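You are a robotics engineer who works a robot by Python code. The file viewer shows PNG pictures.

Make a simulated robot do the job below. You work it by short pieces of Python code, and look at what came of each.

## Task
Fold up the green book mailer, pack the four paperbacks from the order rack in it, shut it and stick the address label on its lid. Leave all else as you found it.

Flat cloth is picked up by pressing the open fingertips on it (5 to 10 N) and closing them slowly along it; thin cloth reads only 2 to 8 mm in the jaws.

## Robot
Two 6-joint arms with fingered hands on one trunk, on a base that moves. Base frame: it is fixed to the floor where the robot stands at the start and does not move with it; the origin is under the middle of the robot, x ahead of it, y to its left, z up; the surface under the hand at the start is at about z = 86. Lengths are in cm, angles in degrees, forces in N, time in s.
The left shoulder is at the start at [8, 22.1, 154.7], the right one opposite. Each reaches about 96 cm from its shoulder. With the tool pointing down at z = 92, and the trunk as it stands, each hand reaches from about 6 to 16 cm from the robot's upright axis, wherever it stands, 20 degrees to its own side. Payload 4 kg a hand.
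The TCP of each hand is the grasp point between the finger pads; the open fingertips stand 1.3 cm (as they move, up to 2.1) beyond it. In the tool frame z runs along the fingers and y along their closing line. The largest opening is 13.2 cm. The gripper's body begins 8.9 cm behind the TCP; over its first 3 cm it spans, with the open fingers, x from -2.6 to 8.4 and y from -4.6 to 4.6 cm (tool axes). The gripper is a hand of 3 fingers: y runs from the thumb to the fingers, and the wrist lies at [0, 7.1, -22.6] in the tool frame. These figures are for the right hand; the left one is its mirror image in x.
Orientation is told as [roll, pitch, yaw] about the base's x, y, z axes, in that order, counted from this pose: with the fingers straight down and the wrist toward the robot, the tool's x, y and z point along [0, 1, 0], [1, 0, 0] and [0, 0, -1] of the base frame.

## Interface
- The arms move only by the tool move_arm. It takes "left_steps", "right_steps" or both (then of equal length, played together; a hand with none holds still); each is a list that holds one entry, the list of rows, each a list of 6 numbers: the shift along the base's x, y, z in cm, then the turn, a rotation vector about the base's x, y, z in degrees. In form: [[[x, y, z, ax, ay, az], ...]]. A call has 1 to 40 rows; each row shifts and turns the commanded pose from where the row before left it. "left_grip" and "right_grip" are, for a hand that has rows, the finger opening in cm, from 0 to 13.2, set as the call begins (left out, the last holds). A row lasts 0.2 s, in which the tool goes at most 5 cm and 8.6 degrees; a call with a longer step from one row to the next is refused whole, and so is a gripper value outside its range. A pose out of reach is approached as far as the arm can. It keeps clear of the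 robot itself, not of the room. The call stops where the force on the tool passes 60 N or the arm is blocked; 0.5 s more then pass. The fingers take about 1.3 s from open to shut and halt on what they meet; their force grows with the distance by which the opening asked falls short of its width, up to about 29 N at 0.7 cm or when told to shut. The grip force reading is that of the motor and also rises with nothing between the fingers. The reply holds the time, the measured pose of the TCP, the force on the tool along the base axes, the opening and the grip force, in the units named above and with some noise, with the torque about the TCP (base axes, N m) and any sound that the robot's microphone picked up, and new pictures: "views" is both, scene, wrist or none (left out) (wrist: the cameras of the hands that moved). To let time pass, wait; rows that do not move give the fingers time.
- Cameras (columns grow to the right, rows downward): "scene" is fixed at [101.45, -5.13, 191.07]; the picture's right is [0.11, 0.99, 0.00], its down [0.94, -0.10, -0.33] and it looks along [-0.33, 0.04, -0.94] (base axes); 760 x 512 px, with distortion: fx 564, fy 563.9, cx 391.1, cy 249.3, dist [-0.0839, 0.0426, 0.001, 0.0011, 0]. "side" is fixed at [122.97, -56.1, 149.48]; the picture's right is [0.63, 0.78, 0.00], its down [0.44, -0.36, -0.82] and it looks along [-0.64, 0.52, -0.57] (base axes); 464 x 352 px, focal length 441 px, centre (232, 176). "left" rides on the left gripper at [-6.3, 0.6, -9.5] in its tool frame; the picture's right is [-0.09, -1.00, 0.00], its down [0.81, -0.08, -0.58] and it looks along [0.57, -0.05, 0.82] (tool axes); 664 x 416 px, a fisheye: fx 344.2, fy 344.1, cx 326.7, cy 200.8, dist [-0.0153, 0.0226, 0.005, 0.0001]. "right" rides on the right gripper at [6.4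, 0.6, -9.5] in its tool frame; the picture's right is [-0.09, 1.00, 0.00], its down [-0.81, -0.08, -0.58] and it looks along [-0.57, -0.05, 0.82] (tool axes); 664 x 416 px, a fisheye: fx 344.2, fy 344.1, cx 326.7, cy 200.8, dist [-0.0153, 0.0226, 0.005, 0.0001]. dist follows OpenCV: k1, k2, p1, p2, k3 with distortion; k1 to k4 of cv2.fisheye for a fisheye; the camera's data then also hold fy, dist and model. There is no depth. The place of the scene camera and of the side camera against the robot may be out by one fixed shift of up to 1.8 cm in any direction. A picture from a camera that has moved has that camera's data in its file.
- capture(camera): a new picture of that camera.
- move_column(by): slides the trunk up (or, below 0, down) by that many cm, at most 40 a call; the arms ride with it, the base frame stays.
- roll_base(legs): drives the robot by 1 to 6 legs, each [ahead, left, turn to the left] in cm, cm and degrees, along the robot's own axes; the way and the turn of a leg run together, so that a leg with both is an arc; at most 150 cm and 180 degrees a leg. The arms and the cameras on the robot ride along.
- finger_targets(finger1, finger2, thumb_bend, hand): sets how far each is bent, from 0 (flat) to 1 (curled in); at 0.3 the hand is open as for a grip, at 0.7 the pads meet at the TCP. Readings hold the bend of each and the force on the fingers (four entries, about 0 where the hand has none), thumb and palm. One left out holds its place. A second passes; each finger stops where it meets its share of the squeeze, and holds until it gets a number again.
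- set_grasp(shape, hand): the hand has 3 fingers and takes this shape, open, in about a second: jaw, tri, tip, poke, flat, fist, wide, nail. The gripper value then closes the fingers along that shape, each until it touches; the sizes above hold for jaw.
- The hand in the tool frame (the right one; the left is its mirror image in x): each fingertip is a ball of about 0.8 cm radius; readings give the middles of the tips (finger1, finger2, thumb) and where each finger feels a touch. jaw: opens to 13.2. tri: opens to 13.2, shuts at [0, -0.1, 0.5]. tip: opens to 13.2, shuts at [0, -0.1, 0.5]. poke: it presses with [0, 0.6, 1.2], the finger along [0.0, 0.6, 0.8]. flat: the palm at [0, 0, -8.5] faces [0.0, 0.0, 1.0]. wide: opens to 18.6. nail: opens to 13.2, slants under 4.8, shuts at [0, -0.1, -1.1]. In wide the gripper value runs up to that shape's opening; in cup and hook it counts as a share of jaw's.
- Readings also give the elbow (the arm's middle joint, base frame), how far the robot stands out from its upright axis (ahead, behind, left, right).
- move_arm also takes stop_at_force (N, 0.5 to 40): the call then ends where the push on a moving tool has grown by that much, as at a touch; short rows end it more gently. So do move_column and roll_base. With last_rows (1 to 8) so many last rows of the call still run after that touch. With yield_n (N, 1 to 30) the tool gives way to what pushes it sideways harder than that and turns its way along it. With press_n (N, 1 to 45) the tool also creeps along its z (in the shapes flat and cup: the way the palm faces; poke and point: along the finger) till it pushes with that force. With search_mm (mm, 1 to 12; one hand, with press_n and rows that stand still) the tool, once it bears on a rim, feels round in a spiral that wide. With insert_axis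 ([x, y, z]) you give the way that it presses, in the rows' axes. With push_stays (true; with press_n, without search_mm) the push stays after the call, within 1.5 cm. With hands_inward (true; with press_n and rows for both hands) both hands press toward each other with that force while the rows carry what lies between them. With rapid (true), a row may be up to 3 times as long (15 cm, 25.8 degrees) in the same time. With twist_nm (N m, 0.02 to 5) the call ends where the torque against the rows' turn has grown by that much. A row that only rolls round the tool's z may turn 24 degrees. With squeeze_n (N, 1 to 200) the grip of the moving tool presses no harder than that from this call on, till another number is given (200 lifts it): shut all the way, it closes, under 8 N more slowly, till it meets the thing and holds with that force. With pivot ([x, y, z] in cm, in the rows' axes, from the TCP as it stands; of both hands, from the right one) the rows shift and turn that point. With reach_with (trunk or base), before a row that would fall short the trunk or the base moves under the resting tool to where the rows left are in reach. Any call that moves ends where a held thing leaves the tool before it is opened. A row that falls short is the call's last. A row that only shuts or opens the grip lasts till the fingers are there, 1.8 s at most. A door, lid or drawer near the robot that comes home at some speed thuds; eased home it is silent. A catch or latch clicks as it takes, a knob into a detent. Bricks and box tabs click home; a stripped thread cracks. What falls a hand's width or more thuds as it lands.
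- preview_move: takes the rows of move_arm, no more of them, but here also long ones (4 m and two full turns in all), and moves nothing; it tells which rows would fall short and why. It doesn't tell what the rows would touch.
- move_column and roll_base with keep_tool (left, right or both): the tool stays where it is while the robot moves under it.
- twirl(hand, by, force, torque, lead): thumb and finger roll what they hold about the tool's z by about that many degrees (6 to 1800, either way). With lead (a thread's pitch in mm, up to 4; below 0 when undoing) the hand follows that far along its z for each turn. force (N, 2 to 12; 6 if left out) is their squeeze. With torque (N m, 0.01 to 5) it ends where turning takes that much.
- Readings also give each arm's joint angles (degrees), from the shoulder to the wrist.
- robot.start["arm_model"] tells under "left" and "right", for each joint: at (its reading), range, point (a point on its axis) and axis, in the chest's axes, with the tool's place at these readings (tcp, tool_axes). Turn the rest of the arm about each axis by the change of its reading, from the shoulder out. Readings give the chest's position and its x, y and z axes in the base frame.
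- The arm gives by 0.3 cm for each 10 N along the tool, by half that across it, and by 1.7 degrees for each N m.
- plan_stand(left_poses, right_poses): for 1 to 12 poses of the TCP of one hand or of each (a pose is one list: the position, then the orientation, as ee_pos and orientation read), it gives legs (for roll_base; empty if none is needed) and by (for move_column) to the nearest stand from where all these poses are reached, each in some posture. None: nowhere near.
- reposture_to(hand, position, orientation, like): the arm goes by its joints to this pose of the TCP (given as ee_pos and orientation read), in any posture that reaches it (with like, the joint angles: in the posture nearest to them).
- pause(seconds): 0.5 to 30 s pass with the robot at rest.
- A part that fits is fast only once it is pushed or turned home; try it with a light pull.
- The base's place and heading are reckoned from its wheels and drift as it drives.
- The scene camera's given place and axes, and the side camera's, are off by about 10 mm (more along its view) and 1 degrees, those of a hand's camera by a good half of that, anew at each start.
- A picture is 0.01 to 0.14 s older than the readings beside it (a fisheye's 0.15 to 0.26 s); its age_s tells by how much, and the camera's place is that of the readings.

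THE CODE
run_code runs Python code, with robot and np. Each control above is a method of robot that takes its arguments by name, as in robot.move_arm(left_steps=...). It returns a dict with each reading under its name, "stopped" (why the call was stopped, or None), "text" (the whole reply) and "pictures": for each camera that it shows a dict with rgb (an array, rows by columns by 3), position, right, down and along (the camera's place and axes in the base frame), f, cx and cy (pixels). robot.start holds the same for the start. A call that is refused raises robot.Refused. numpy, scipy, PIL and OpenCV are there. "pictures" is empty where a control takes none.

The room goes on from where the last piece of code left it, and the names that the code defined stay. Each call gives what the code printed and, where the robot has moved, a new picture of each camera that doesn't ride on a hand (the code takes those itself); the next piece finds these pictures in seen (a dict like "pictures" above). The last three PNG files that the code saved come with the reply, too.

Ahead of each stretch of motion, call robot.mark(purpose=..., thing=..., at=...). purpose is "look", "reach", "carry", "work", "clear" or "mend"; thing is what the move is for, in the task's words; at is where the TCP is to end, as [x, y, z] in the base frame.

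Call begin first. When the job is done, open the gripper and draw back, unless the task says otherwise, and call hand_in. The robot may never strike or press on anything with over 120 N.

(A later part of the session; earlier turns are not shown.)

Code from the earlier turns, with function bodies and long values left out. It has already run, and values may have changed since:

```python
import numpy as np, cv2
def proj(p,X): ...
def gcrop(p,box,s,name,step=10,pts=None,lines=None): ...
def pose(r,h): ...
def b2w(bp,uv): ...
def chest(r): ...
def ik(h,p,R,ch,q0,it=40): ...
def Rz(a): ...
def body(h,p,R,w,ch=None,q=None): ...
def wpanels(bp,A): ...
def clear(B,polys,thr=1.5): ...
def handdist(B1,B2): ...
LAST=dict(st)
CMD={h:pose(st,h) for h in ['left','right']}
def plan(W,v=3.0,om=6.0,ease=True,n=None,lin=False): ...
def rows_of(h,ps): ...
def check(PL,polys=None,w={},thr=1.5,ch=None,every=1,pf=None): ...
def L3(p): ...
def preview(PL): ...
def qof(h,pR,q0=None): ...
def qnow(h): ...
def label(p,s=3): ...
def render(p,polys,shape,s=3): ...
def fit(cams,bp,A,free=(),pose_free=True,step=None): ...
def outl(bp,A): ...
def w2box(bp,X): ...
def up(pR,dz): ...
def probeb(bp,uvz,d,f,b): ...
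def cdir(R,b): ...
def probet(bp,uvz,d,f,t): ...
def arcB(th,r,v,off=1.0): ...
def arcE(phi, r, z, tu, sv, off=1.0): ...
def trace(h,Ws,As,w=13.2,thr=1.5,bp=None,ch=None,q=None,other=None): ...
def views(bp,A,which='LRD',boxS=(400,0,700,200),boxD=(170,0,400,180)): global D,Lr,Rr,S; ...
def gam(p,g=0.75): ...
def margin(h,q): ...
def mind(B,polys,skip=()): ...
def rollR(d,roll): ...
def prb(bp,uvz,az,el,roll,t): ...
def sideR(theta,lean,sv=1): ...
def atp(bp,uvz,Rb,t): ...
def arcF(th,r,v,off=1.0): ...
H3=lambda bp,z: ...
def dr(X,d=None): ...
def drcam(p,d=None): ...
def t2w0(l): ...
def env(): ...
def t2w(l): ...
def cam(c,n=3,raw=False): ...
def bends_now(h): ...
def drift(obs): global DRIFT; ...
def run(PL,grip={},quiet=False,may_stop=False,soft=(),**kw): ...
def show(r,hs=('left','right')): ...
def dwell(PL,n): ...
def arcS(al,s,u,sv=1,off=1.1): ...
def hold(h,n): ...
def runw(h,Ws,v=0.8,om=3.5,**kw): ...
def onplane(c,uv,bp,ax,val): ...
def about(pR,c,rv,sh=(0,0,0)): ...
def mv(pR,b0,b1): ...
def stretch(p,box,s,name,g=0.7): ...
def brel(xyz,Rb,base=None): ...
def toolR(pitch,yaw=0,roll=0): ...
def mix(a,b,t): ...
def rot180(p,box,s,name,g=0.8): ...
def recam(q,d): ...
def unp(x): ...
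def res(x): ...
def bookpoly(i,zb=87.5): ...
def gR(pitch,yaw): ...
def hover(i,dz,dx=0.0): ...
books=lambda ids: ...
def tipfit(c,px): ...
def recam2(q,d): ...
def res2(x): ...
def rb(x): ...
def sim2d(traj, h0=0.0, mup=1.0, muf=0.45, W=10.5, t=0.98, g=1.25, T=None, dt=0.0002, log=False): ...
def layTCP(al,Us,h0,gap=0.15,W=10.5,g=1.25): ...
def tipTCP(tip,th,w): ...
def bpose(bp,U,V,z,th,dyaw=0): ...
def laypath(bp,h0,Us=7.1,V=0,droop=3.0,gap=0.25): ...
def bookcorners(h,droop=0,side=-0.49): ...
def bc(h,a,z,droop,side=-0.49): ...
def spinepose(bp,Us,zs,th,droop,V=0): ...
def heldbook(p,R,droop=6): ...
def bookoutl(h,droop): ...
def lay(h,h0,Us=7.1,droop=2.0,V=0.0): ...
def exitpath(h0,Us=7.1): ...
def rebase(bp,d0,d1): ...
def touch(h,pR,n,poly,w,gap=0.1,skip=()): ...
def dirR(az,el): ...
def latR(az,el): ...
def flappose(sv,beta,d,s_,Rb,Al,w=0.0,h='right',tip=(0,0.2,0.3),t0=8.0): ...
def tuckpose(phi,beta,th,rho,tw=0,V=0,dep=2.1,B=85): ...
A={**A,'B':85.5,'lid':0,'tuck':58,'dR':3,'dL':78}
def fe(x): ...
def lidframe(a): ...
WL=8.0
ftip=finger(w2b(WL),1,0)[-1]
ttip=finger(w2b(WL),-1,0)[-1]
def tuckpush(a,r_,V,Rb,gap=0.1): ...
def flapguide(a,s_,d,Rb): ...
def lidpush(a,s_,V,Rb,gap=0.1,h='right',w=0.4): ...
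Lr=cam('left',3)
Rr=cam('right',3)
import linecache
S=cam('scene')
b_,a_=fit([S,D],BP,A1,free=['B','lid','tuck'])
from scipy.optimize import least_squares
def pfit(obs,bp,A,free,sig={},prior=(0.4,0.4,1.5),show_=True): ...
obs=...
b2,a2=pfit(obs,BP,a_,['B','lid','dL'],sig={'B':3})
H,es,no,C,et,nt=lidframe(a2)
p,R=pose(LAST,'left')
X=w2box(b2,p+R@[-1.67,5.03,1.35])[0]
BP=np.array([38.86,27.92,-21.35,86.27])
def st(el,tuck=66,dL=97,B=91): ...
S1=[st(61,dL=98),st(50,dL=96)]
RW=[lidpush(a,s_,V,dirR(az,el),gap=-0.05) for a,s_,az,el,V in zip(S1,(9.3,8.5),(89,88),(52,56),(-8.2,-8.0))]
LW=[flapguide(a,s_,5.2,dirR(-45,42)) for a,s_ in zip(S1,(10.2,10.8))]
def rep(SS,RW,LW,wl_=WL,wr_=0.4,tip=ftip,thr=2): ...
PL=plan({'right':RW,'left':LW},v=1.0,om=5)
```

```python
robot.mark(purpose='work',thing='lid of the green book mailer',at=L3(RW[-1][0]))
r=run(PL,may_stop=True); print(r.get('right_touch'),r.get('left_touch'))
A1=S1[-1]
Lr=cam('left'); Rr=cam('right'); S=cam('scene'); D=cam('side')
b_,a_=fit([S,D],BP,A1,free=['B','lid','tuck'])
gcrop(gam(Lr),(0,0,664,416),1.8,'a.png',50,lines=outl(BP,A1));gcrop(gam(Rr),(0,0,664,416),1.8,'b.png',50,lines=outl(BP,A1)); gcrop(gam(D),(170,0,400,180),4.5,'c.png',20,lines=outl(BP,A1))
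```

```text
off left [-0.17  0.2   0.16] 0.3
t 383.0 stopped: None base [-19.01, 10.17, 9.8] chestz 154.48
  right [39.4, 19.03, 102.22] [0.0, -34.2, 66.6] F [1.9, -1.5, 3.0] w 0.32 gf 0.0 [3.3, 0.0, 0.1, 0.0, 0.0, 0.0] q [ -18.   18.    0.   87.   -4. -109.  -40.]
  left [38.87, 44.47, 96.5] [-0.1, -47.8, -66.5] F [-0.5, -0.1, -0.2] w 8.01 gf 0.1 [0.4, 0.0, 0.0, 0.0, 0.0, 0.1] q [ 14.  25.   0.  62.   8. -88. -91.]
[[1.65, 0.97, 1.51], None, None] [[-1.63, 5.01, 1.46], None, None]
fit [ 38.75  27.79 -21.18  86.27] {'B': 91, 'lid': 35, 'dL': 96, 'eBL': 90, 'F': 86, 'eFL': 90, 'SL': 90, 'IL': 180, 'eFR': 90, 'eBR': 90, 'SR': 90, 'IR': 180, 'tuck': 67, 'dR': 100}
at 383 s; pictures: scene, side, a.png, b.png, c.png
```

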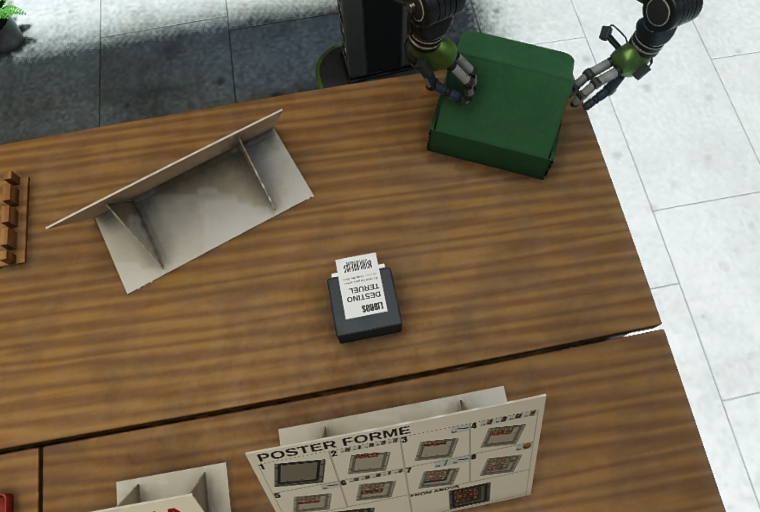

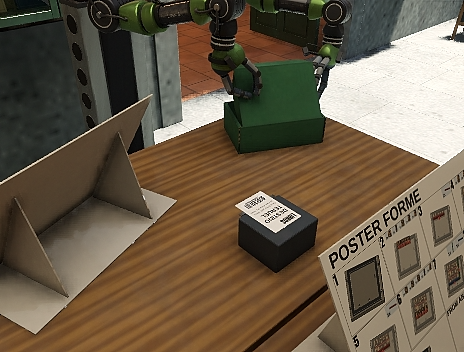

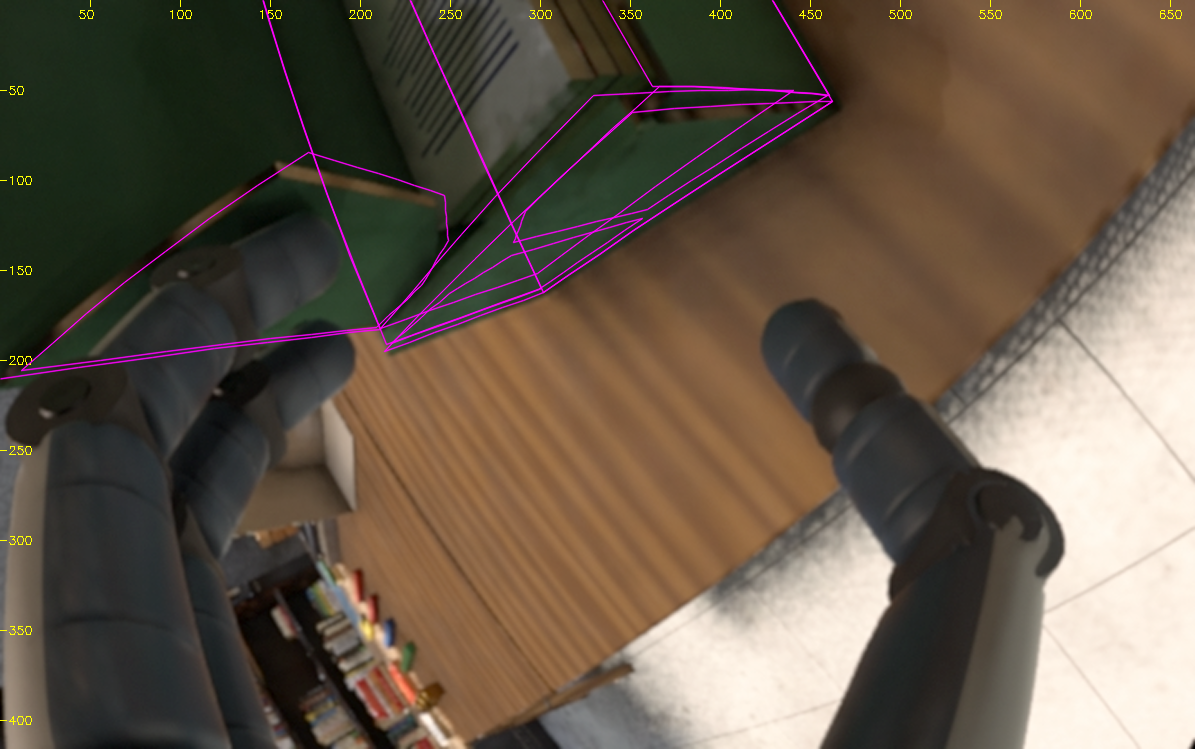

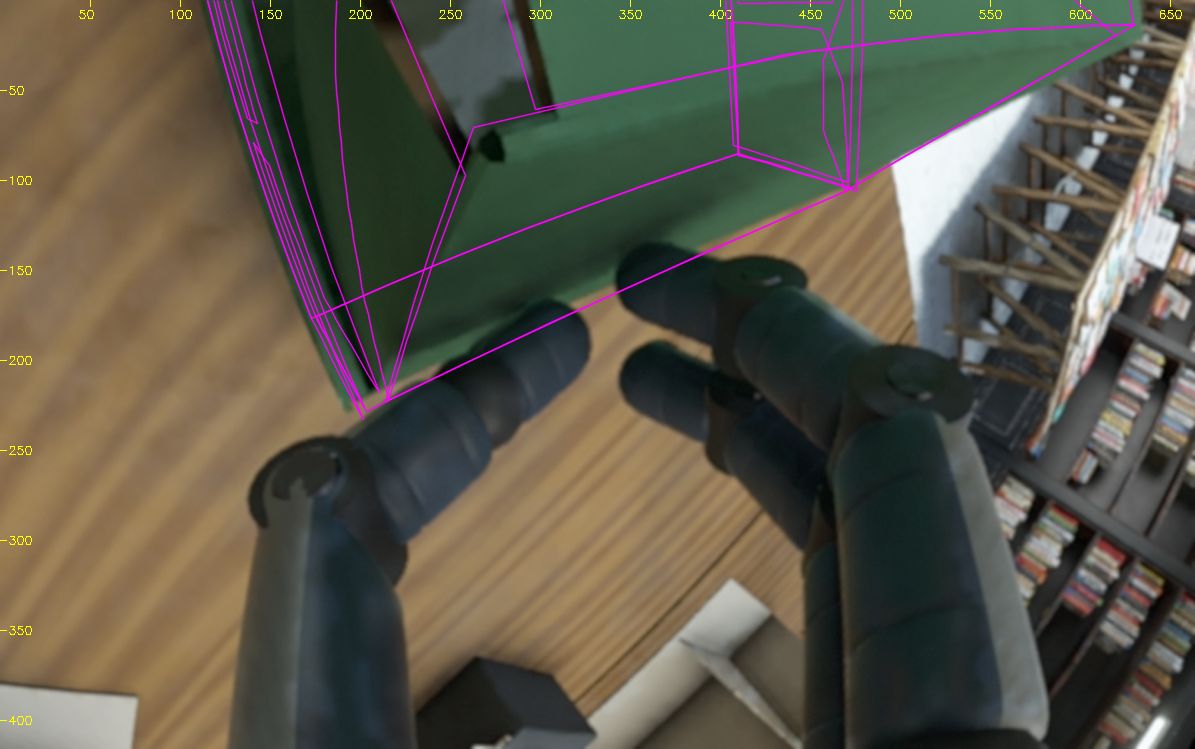

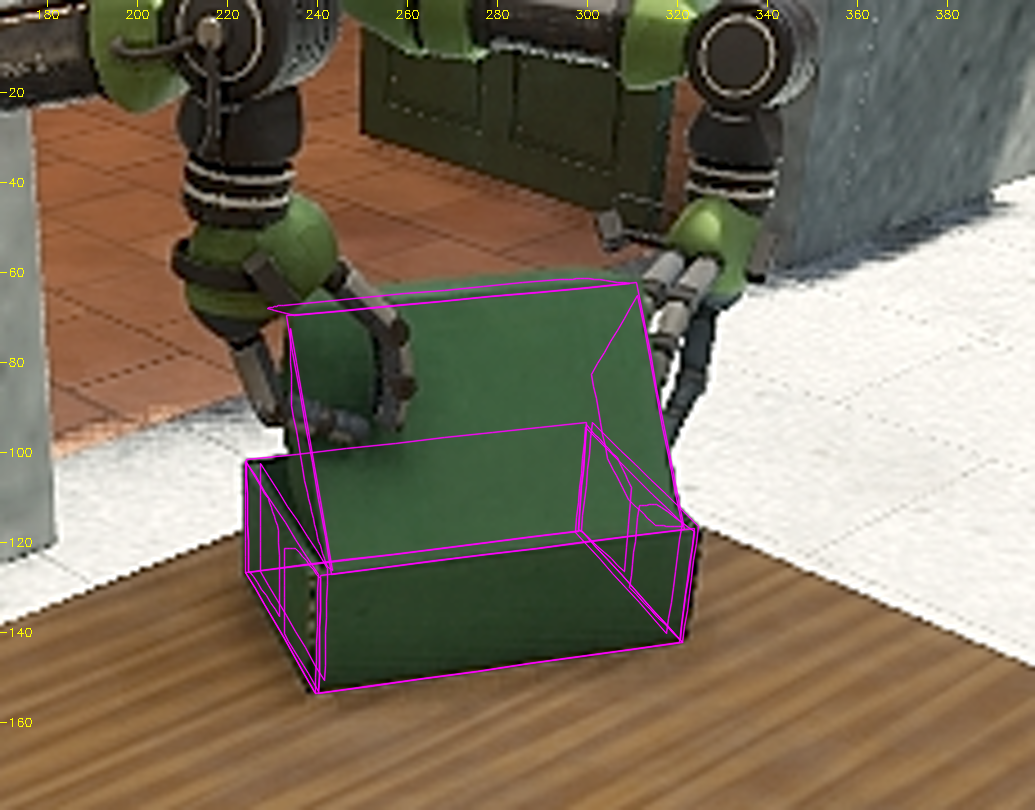

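```python
obs=[(Rr,'dR',0,(207,208),0.3),(Rr,'lid',3,(270,80),0.2),(Rr,'SR',2,(193,225),0.3),
     (Lr,'SL',2,(215,196),0.3),(Lr,'SL',0,(464,59),0.3),(Lr,'dL',3,(241,111),0.2),(Lr,'dL',4,(155,93),0.2),(Lr,'dL',0,(210,183),0.2)]
b2,a2=pfit(obs,BP,A1,['B','lid','dL'],sig={'B':3})
p,R=pose(LAST,'right'); X=w2box(b2,p+R@[1.65,0.97,1.51])[0]; H,es,no,C,et,nt=lidframe(a2); print('right contact s,n,V',(X-H)@es,(X-H)@no,X[1])
BP=np.r_[(b2[:3]*2+np.array(b_[:3]))/3,86.27]; print(BP)
S2=[st(50,60,B=91),st(47,77,B=90),st(42,90,B=88),st(36,101,B=87),st(30,99,B=87),st(23,97,B=87)]
for a in S2:
    H,es,no,C,et,nt=lidframe(a); print(np.round(C,1),np.round(C+7.6*et,2))
LT=[tuckpush(a,5,-3.5,dirR(az,el)) for a,az,el in zip(S2,(-14,-10,-6,-3,-2,-2),(38,36,33,30,27,24))]
RT=[lidpush(a,s_,-7.8,dirR(88,56),gap=-0.1) for a,s_ in zip(S2,(6.2,6.2,6.3,6.5,6.7,7.0))]
rep(S2,RT,LT,tip=ttip)
```

```text
pfit [ 38.63  28.08 -22.21  86.27] {'B': 92.0, 'lid': 35.3, 'dL': 95.5} elev 52.7 res px [[np.int64(5), np.int64(6)], [np.int64(16), np.int64(-8)], [np.int64(5), np.int64(2)], [np.int64(-2), np.int64(-2)], [np.int64(1), np.int64(-1)], [np.int64(0), np.int64(0)], [np.int64(0), np.int64(1)], [np.int64(-1), np.int64(-3)]]
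right contact s,n,V 9.03323701987451 0.032687229395814456 -6.405052295811394
[ 38.67  27.99 -21.87  86.27]
[-2.1  0.  20.2] [-9.59  0.   18.91]
[-2.6  0.  19.7] [-9.17  0.   15.88]
[-3.3  0.  18.7] [-8.36  0.   13.04]
[-4.2  0.  17.4] [-7.39  0.   10.5 ]
[-5.1  0.  16. ] [-7.81  0.    8.89]
[-6.   0.  14.3] [-8.05  0.    6.95]
50 R [ -17.   19.    0.   81.   -4. -105.  -41.] 0.0 [ 5.1 -8.1 14. ] ['lid:f1d:-0.1', 'tuck:cam:1.5', 'dR:thm:0.3']
   L [  -9.    2.    0.  118.    8. -109.  -34.] 0.0 [-7.2 -3.5 20.3] ['tuck:thd:0.2'] cam-f1d:5.9
47 R [ -17.   19.    0.   81.   -4. -105.  -40.] 0.0 [ 5.  -8.1 13.8] ['lid:f1d:-0.1', 'tuck:cam:1.8', 'dR:thm:0.3']
   L [  -9.   -2.    0.  117.    8. -103.  -30.] 0.0 [-7.4 -3.5 18. ] ['tuck:thd:0.1'] cam-f1d:5.3
42 R [ -17.   19.    0.   81.   -4. -105.  -40.] 0.0 [ 4.7 -8.1 13.6] ['lid:thd:-0.1', 'dR:thm:0.2']
   L [-10.  -5.   0. 115.   8. -95. -26.] 0.0 [-7.3 -3.5 15.6] ['tuck:thd:0.2'] cam-f1d:5.2
36 R [ -17.   18.    0.   82.   -4. -104.  -40.] 0.0 [ 4.2 -8.1 13.3] ['lid:thd:-0.1', 'dR:thm:0.2']
   L [-10.  -8.   0. 113.   8. -86. -24.] 0.0 [-7.2 -3.5 13.3] ['tuck:thd:0.2'] f1p-f1d:4.5
30 R [ -18.   18.    0.   82.   -4. -104.  -39.] 0.0 [ 3.5 -8.1 12.9] ['lid:thd:-0.1', 'dR:thm:0.3']
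   L [ -9. -11.   0. 111.  10. -79. -25.] 0.0 [-7.8 -3.5 11.7] ['tuck:thd:0.2'] f1p-f1d:4.6
23 R [ -19.   17.    0.   82.   -4. -104.  -38.] 0.0 [ 2.8 -8.1 12.4] ['lid:thd:-0.1', 'dR:thm:0.3']
   L [ -8. -13.   0. 109.  12. -72. -27.] 0.0 [-8.2 -3.5  9.7] ['F:thd:1.0', 'tuck:thd:0.2'] f1p-f1d:4.5
at 383 s; pictures: none, as the robot has not moved
```

```python
print([j['range'] for j in robot.start['arm_model']['left']['joints']] if isinstance(robot.start['arm_model']['left'],dict) and 'joints' in robot.start['arm_model']['left'] else robot.start['arm_model']['left'])
S2=[st(51,62,B=91),st(47,77,B=90),st(42,90,B=88),st(36,101,B=87),st(30,99,B=87),st(23,97,B=87)]
LT=[tuckpush(a,5,-3.0,dirR(az,el)) for a,az,el in zip(S2,(-18,-16,-14,-12,-12,-12),(38,36,33,30,27,24))]
RT=[lidpush(a,s_,-7.8,dirR(88,56),gap=-0.1) for a,s_ in zip(S2,(6.2,6.2,6.3,6.5,6.7,7.0))]
l0=CMD['left']; r0=CMD['right']
L1=(b2w(BP,(-7.5,18,13.5))[0],l0[1])
L2=atp(BP,(-11.5,16.5,18),dirR(-35,41),ttip)
L3_=atp(BP,(-10.5,8,22.3),dirR(-26,40),ttip)
L4=atp(BP,(-8.2,-1.0,22.0),dirR(-19,38),ttip)
PL=plan({'left':[L1,L2,L3_,L4,LT[0]],'right':[mix(r0,RT[0],t) for t in (0.0,0.3,0.65,0.95,1.0)]},v=[2.0,2.8,3.0,2.6,1.3],om=6)
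check(PL,wpanels(BP,st(52,66)),w={'left':WL,'right':0.4},thr=1.3); print(preview(PL))
PL2=plan({'left':[L1,L2,L3_,L4]+LT,'right':[mix(r0,RT[0],t) for t in (0.0,0.3,0.65,0.95)]+RT},v=4,om=8); print(preview(PL2))
rep(S2,RT,LT,tip=ttip)
```

```text
{'at': [0.0, 36.66, 0.0, 56.67, 0.0, -104.53, 0.0], 'range': [[-107.0, 107.0], [-66.0, 124.0], [0.0, 0.0], [2.0, 147.0], [-164.0, 164.0], [-115.0, 115.0], [-172.0, 172.0]], 'point': [[7.37, 22.08, 10.4], [7.41, 22.08, 0.04], [14.16, 22.08, -8.96], [32.95, 22.08, -27.67], [44.11, 22.08, -30.78], [67.32, 22.08, -29.34], [65.99, 22.08, -36.21]], 'axis': [[-0.0038, 0.0, 1.0], [0.0, -1.0, 0.0], [0.0, 0.0, 0.0], [0.0, -1.0, 0.0], [-0.9981, 0.0, -0.062], [0.0, -1.0, -0.0001], [0.1904, -0.0001, 0.9817]], 'slides': [False, False, False, False, False, False, False], 'tcp': [72.08, 22.08, -52.5], 'tool_axes': [[0.0, 1.0, 0.0001], [0.8744, -0.0001, 0.4851], [0.4851, 0.0, -0.8744]]}
0  left ['dL:f1d:0.9'] right ['lid:f1d:-0.2', 'dR:thm:0.2']
1  right ['lid:f1d:-0.2', 'dR:thm:0.2']
2  right ['lid:f1d:-0.2', 'dR:thm:0.2']
3  right ['lid:f1d:-0.2', 'dR:thm:0.2']
4  right ['lid:f1d:-0.2', 'dR:thm:0.2']
5  right ['lid:f1d:-0.2', 'dR:thm:0.2']
6  right ['lid:f1d:-0.2', 'dR:thm:0.2']
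7  left IK e=0.0 q=[  16.   17.    0.   98.   10. -113.  -76.] right ['lid:f1d:-0.2', 'dR:thm:0.2']
8  left IK e=0.3 q=[  13.   14.    0.  105.   10. -115.  -69.] right ['lid:f1d:-0.2', 'dR:thm:0.2']
9  left IK e=1.0 q=[  10.   12.    0.  109.   10. -115.  -63.] right ['lid:f1d:-0.2', 'dR:thm:0.2']
10  left IK e=0.8 q=[   6.    9.    0.  113.   10. -115.  -57.] right ['lid:f1d:-0.2', 'dR:thm:0.2']
11  left IK e=0.3 q=[   2.    7.    0.  115.   10. -115.  -52.] right ['lid:f1d:-0.2', 'dR:thm:0.2']
12  left IK e=0.0 q=[  -1.    5.    0.  117.   10. -114.  -46.] right ['lid:f1d:-0.2', 'dR:thm:0.2']
13  left IK e=0.0 q=[  -4.    4.    0.  118.    9. -113.  -42.] right ['lid:f1d:-0.2', 'tuck:cam:1.3', 'dR:thm:0.2']
14  left IK e=0.0 q=[  -6.    3.    0.  118.    9. -112.  -40.] right ['lid:f1d:-0.2', 'tuck:cam:1.3', 'dR:thm:0.2']
15  left ['tuck:thd:0.7'] right ['lid:f1d:-0.2', 'tuck:cam:1.2', 'dR:thm:0.2']
16  left ['tuck:thd:0.3'] right ['lid:f1d:-0.2', 'tuck:cam:1.2', 'dR:thm:0.2']
rows 17 min joint margin 0 end q {'left': array([  -8.,    3.,    0.,  116.,    9., -110.,  -39.]), 'right': array([ -16.,   20.,    0.,   81.,   -4., -105.,  -41.])}
left hand would fall short: row 10 (row 10: joint 5 at its end (1 is at the shoulder); short by 3.2 cm and 3.0 degrees; another posture of the arm reaches the last pose; with reach_with the robot looks for a place from which the rows are in reach)
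left fingertips at the last pose, as now bent (base frame): [[34.5, 23.4, 114.7], [36.1, 25.2, 114.6], [30.6, 28.2, 107.1]]
right fingertips at the last pose, as now bent (base frame): [[40.0, 20.2, 100.4], [42.1, 19.2, 100.4], [40.3, 17.9, 99.4]]
left hand would fall short: row 7 (row 7: joint 5 at its end (1 is at the shoulder); short by 3.1 cm and 3.0 degrees; another posture of the arm reaches the last pose; with reach_with the robot looks for a place from which the rows are in reach)
left fingertips at the last pose, as now bent (base frame): [[32.0, 25.4, 105.1], [33.4, 27.4, 105.1], [29.3, 28.7, 96.3]]
right fingertips at the last pose, as now bent (base frame): [[37.7, 21.1, 98.7], [39.8, 20.1, 98.7], [38.0, 18.9, 97.7]]
51 R [ -16.   20.    0.   81.   -4. -105.  -41.] 0.0 [ 5.3 -8.1 14.1] ['lid:f1d:-0.1', 'tuck:cam:1.4', 'dR:thm:0.3']
   L [  -8.    3.    0.  116.    9. -110.  -39.] 0.0 [-7.  -3.  20.4] ['tuck:thd:0.1'] cam-f1d:6.0
47 R [ -17.   19.    0.   81.   -4. -105.  -40.] 0.0 [ 5.  -8.1 13.8] ['lid:f1d:-0.1', 'tuck:cam:1.8', 'dR:thm:0.3']
   L [  -7.   -0.    0.  115.    9. -104.  -38.] 0.0 [-7.4 -3.  18. ] ['tuck:thd:0.1'] cam-f1d:5.2
42 R [ -17.   19.    0.   81.   -4. -105.  -40.] 0.0 [ 4.7 -8.1 13.6] ['lid:thd:-0.1', 'dR:thm:0.2']
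   L [ -6.  -4.   0. 113.  11. -96. -37.] 0.0 [-7.3 -3.  15.6] ['tuck:thd:0.2'] cam-f1d:5.0
36 R [ -17.   18.    0.   82.   -4. -104.  -40.] 0.0 [ 4.2 -8.1 13.3] ['lid:thd:-0.1', 'dR:thm:0.2']
   L [ -6.  -6.   0. 110.  12. -89. -37.] 0.0 [-7.2 -3.  13.3] ['tuck:thd:0.2'] f1p-f1d:4.7
30 R [ -18.   18.    0.   82.   -4. -104.  -39.] 0.0 [ 3.5 -8.1 12.9] ['lid:thd:-0.1', 'dR:thm:0.3']
   L [ -4.  -9.   0. 109.  15. -83. -39.] 0.0 [-7.8 -3.  11.7] ['tuck:thd:0.2'] f1p-f1d:4.8
23 R [ -19.   17.    0.   82.   -4. -104.  -38.] 0.0 [ 2.8 -8.1 12.4] ['lid:thd:-0.1', 'dR:thm:0.3']
   L [ -2. -11.   0. 106.  17. -76. -43.] 0.0 [-8.2 -3.   9.7] ['F:thd:1.0', 'tuck:thd:0.2'] f1p-f1d:4.7
at 383 s; pictures: scene, side
```

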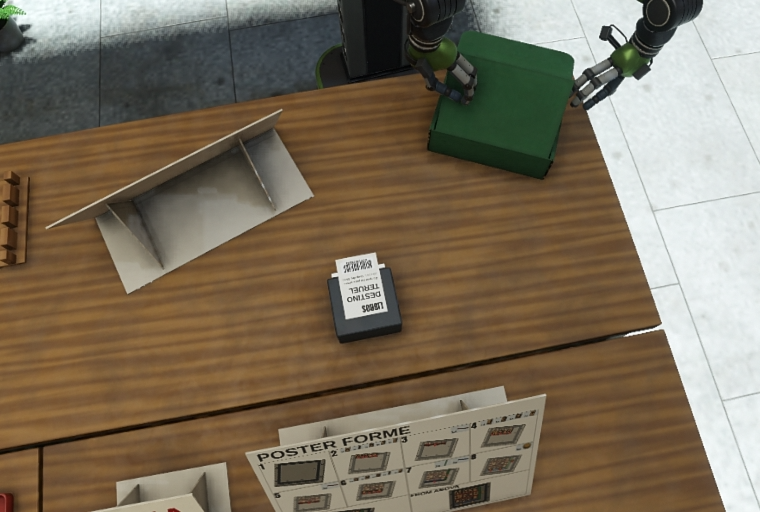

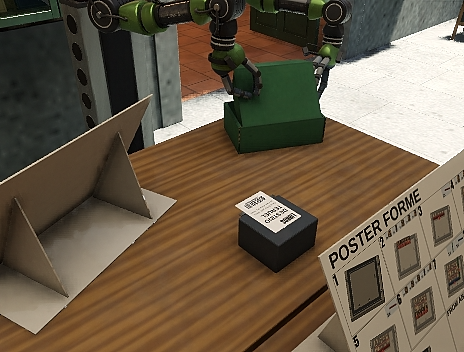

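```python
LT=[tuckpush(a,5,-3.0,dirR(az,el)) for a,az,el in zip(S2,(-16,-15,-14,-12,-12,-12),(32,32,31,29,27,24))]
RT=[lidpush(a,s_,-7.6,dirR(92,56),gap=-0.1) for a,s_ in zip(S2,(6.2,6.2,6.3,6.5,6.7,7.0))]
L1=(b2w(BP,(-7.5,18,13.5))[0],Rz(BP[2])@dirR(-44,39))
L2=atp(BP,(-11,16.5,18),dirR(-35,34),ttip)
L3_=atp(BP,(-10,8,22.3),dirR(-26,32),ttip)
L4=atp(BP,(-8.0,-1.0,22.0),dirR(-18,32),ttip)
PL=plan({'left':[L1,L2,L3_,L4,LT[0]],'right':[mix(r0,RT[0],t) for t in (0.0,0.3,0.65,0.95,1.0)]},v=[2.0,2.8,3.0,2.6,1.3],om=6)
check(PL,wpanels(BP,st(52,66)),w={'left':WL,'right':0.4},thr=1.3,every=2); t=preview(PL); print(t)
rep(S2,RT,LT,tip=ttip)
PL2=plan({'left':[L1,L2,L3_,L4]+LT,'right':[mix(r0,RT[0],t) for t in (0.0,0.3,0.65,0.95)]+RT},v=4,om=8); t2=preview(PL2); print(t2[:200])
```

```text
0  left ['dL:f1d:0.9'] right ['lid:f1d:-0.2', 'dR:thm:0.2']
2  right ['lid:f1d:-0.2', 'dR:thm:0.2']
4  right ['lid:f1d:-0.2', 'dR:thm:0.3']
6  right ['lid:f1d:-0.2', 'dR:thm:0.3']
8  left IK e=0.0 q=[  17.   13.    0.  103.   18. -111.  -70.] right ['lid:f1d:-0.2', 'dR:thm:0.4']
10  left IK e=0.0 q=[  10.    7.    0.  113.   18. -111.  -59.] right ['lid:f1d:-0.2', 'dR:thm:0.4']
12  right ['lid:f1d:-0.2', 'dR:thm:0.5']
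14  right ['lid:f1d:-0.2', 'dR:thm:0.5']
16  left ['tuck:thd:0.3'] right ['lid:f1d:-0.2', 'dR:thm:0.5']
rows 17 min joint margin 3 end q {'left': array([  -5.,   -1.,    0.,  118.,   12., -104.,  -38.]), 'right': array([ -16.,   20.,    0.,   80.,   -4., -105.,  -45.])}
every row is in reach
left fingertips at the last pose, as now bent (base frame): [[34.0, 24.1, 115.2], [35.5, 25.9, 115.2], [30.6, 28.2, 107.1]]
right fingertips at the last pose, as now bent (base frame): [[40.0, 20.3, 100.5], [42.2, 19.4, 100.4], [40.5, 18.1, 99.4]]
51 R [ -16.   20.    0.   80.   -4. -105.  -45.] 0.0 [ 5.3 -7.9 14.1] ['lid:f1d:-0.1', 'tuck:cam:1.6', 'dR:thm:0.6']
   L [  -6.   -1.    0.  118.   12. -104.  -38.] 0.0 [-7.  -3.  20.4] ['tuck:thd:0.1'] cam-f1d:6.9
47 R [ -16.   20.    0.   80.   -4. -104.  -45.] 0.0 [ 5.  -7.9 13.9] ['lid:f1d:-0.1', 'dR:thm:0.5']
   L [ -5.  -3.   0. 116.  12. -99. -38.] 0.0 [-7.4 -3.  18. ] ['tuck:thd:0.1'] cam-f1d:5.9
42 R [ -17.   20.    0.   80.   -4. -104.  -44.] 0.0 [ 4.7 -7.9 13.5] ['lid:f1d:-0.1', 'dR:thm:0.4']
   L [ -5.  -5.   0. 113.  12. -94. -38.] 0.0 [-7.3 -3.  15.6] ['tuck:thd:0.2'] cam-f1d:5.4
36 R [ -17.   19.    0.   80.   -4. -104.  -44.] 0.0 [ 4.2 -7.9 13.2] ['lid:thd:-0.1', 'dR:thm:0.4']
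   L [ -5.  -7.   0. 111.  13. -87. -37.] 0.0 [-7.2 -3.  13.3] ['tuck:thd:0.1'] f1p-f1d:4.8
30 R [ -18.   18.    0.   81.   -4. -104.  -43.] 0.0 [ 3.5 -7.9 12.9] ['lid:thd:-0.1', 'dR:thm:0.4']
   L [ -4.  -9.   0. 109.  15. -83. -39.] 0.0 [-7.8 -3.  11.7] ['tuck:thd:0.2'] f1p-f1d:4.7
23 R [ -18.   17.    0.   81.   -4. -103.  -43.] 0.0 [ 2.8 -7.9 12.4] ['lid:thd:-0.1', 'dR:thm:0.4']
   L [ -2. -11.   0. 106.  17. -76. -43.] 0.0 [-8.2 -3.   9.7] ['F:thd:1.0', 'tuck:thd:0.2'] f1p-f1d:4.6
every row is in reach
left fingertips at the last pose, as now bent (base frame): [[32.0, 25.4, 105.1], [33.4, 27.4, 105.1], [29.3, 28.7, 96.3]]
right fingertips at the last pose, as now bent (base fr
at 383 s; pictures: scene, side
```

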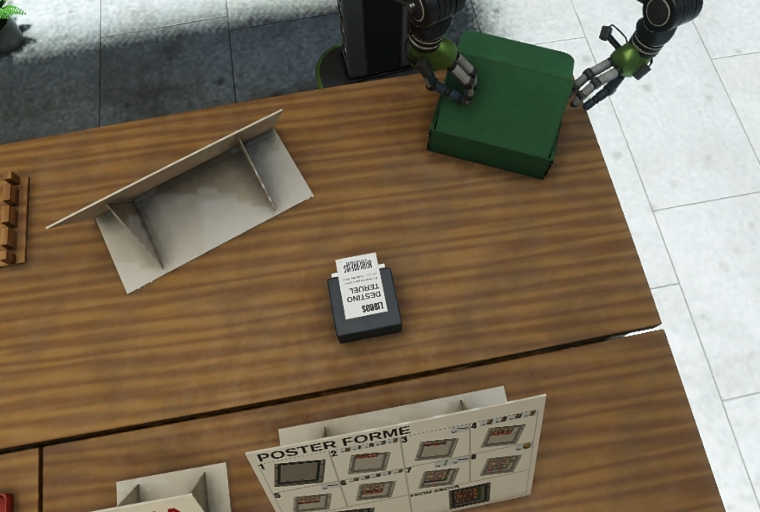

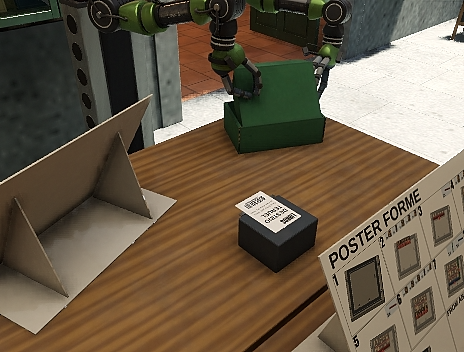

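```python
robot.mark(purpose='reach',thing='tuck flap of the mailer lid',at=L3(LT[0][0]))
r=run(PL,may_stop=True); print(r.get('right_touch'),r.get('left_touch'))
A1=st(50,66)
Lr=cam('left'); Rr=cam('right'); S=cam('scene'); D=cam('side')
b_,a_=fit([S,D],BP,A1,free=['B','lid','tuck'])
gcrop(gam(Lr),(0,0,664,416),1.8,'a.png',50,lines=outl(BP,A1));gcrop(gam(Rr),(0,0,664,416),1.8,'b.png',50,lines=outl(BP,A1)); gcrop(gam(D),(170,0,400,180),4.5,'c.png',20,lines=outl(BP,A1))
```

```text
t 386.8 stopped: None base [-19.01, 10.17, 9.8] chestz 154.51
  left [32.44, 26.94, 111.39] [0.1, -57.7, -38.2] F [0.2, -0.2, -0.4] w 8.01 gf 0.1 [0.0, 0.0, 0.0, 0.1, 0.0, 0.0] q [  -5.   -1.    0.  119.   12. -104.  -38.]
  right [40.78, 18.57, 100.44] [0.3, -34.0, 70.0] F [1.3, -0.3, 2.4] w 0.29 gf 0.1 [3.0, 0.0, 0.0, 0.0, 0.0, 0.0] q [ -16.   20.    0.   81.   -4. -105.  -45.]
[[1.62, 0.84, 1.4], None, None] None
fit [ 38.77  27.79 -21.21  86.27] {'B': 93, 'lid': 35, 'dL': 97, 'eBL': 90, 'F': 86, 'eFL': 90, 'SL': 90, 'IL': 180, 'eFR': 90, 'eBR': 90, 'SR': 90, 'IR': 180, 'tuck': 69, 'dR': 100}
at 387 s; pictures: scene, side, a.png, b.png, c.png
```

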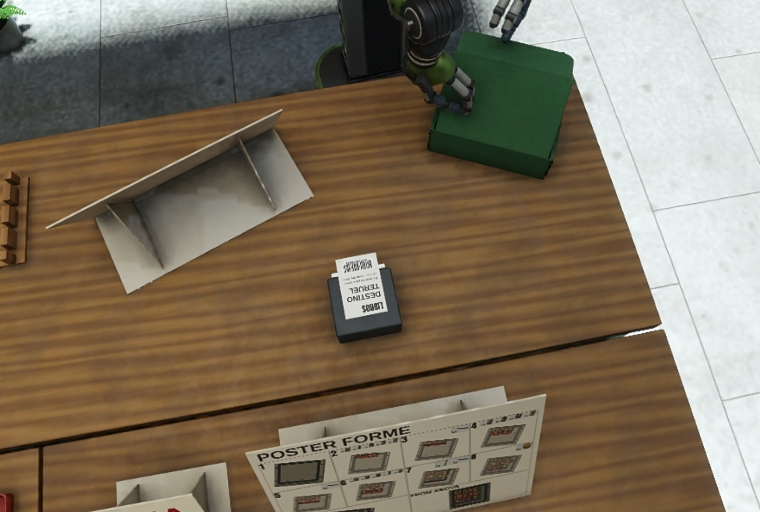

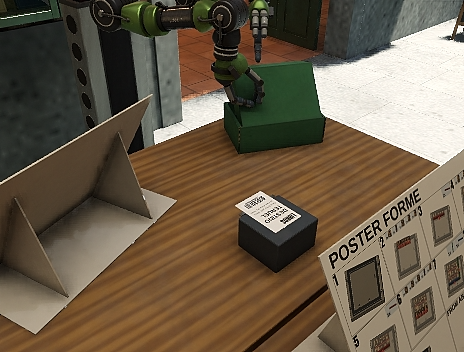

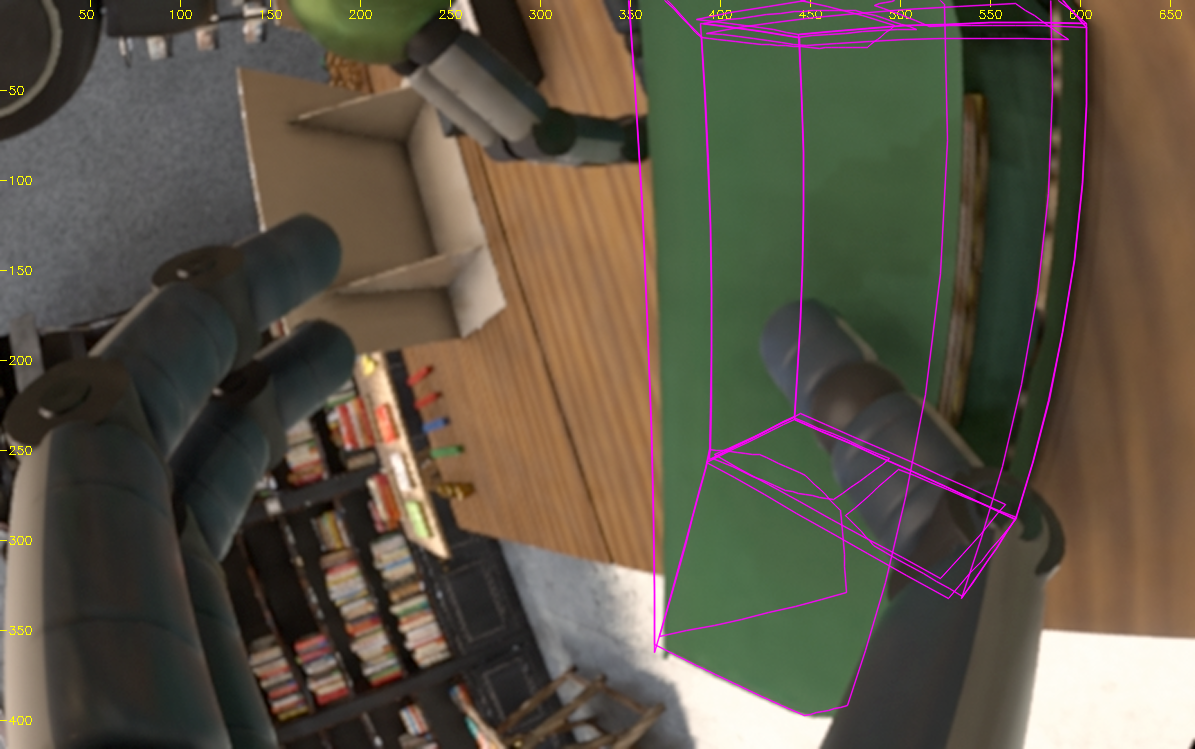

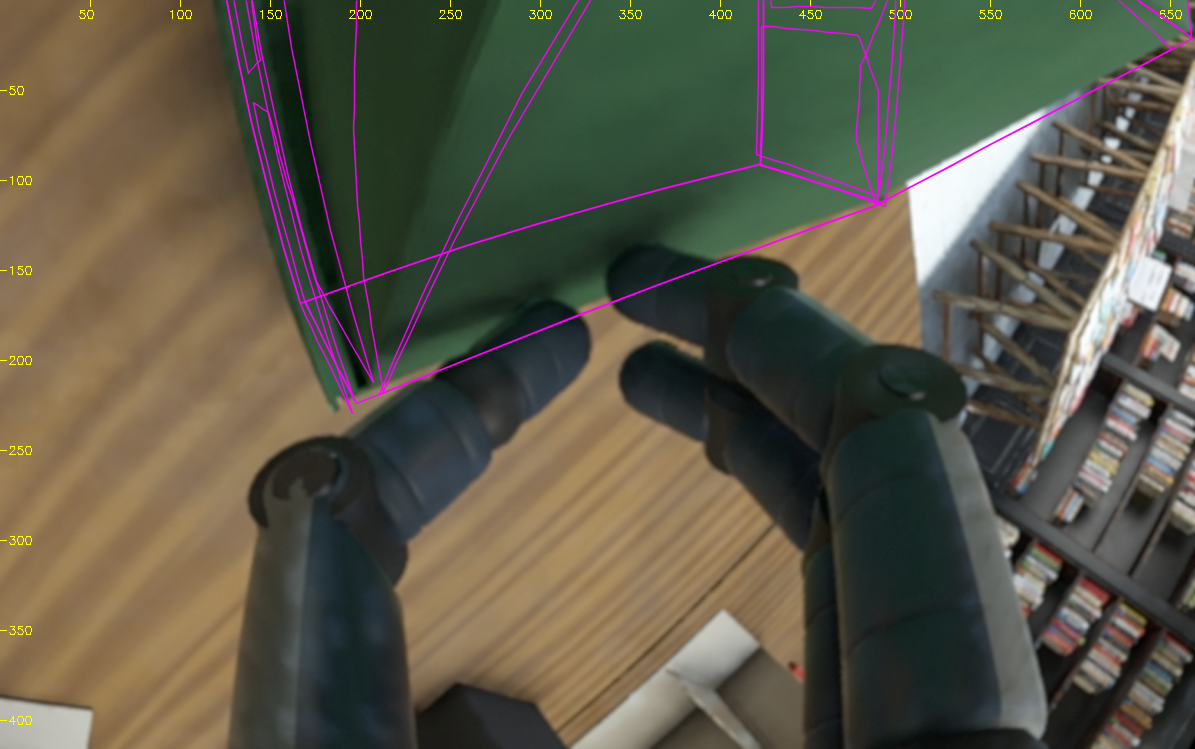

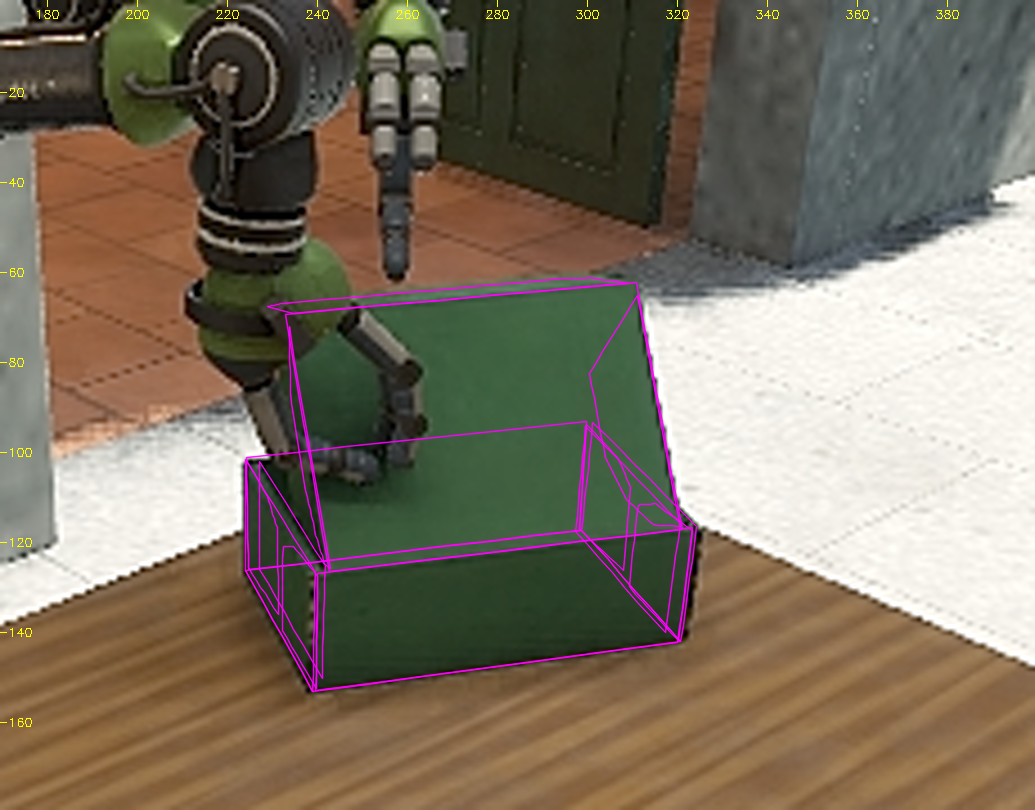

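```python
robot.mark(purpose='work',thing='tuck flap of the mailer lid',at=L3(LT[3][0]))
PL=plan({'left':LT[1:4],'right':RT[1:4]},v=0.9,om=5)
r=run(PL,may_stop=True); print(r.get('right_touch'),r.get('left_touch'))
A1=S2[3]
Lr=cam('left'); Rr=cam('right'); S=cam('scene'); D=cam('side')
b_,a_=fit([S,D],BP,A1,free=['B','lid','tuck'])
gcrop(gam(Lr),(0,0,664,416),1.8,'a.png',50,lines=outl(BP,A1));gcrop(gam(Rr),(0,0,664,416),1.8,'b.png',50,lines=outl(BP,A1)); gcrop(gam(D),(170,0,400,180),4.5,'c.png',20,lines=outl(BP,A1))
```

```text
off left [-0.14  0.16  0.31] 0.3
t 389.5 stopped: None base [-19.02, 10.17, 9.8] chestz 154.53
  left [31.96, 27.23, 104.62] [-0.2, -60.7, -33.8] F [-2.2, 0.1, 1.7] w 8.1 gf 0.0 [0.0, 0.0, 0.1, 0.0, 3.4, 0.1] q [ -5.  -7.   0. 112.  13. -88. -37.]
  right [39.58, 19.11, 99.54] [0.1, -33.9, 70.1] F [0.2, 0.5, 0.6] w 0.23 gf 0.1 [0.0, 0.1, 0.1, 0.0, 0.8, 0.0] q [ -17.   19.    0.   81.   -4. -104.  -44.]
[None, None, [0.47, -1.22, 1.48]] [None, None, [0.53, -5.44, 1.28]]
fit [ 38.65  27.91 -21.95  86.27] {'B': 91, 'lid': 53, 'dL': 97, 'eBL': 90, 'F': 86, 'eFL': 90, 'SL': 90, 'IL': 180, 'eFR': 90, 'eBR': 90, 'SR': 90, 'IR': 180, 'tuck': 105, 'dR': 100}
at 389 s; pictures: scene, side, a.png, b.png, c.png
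```

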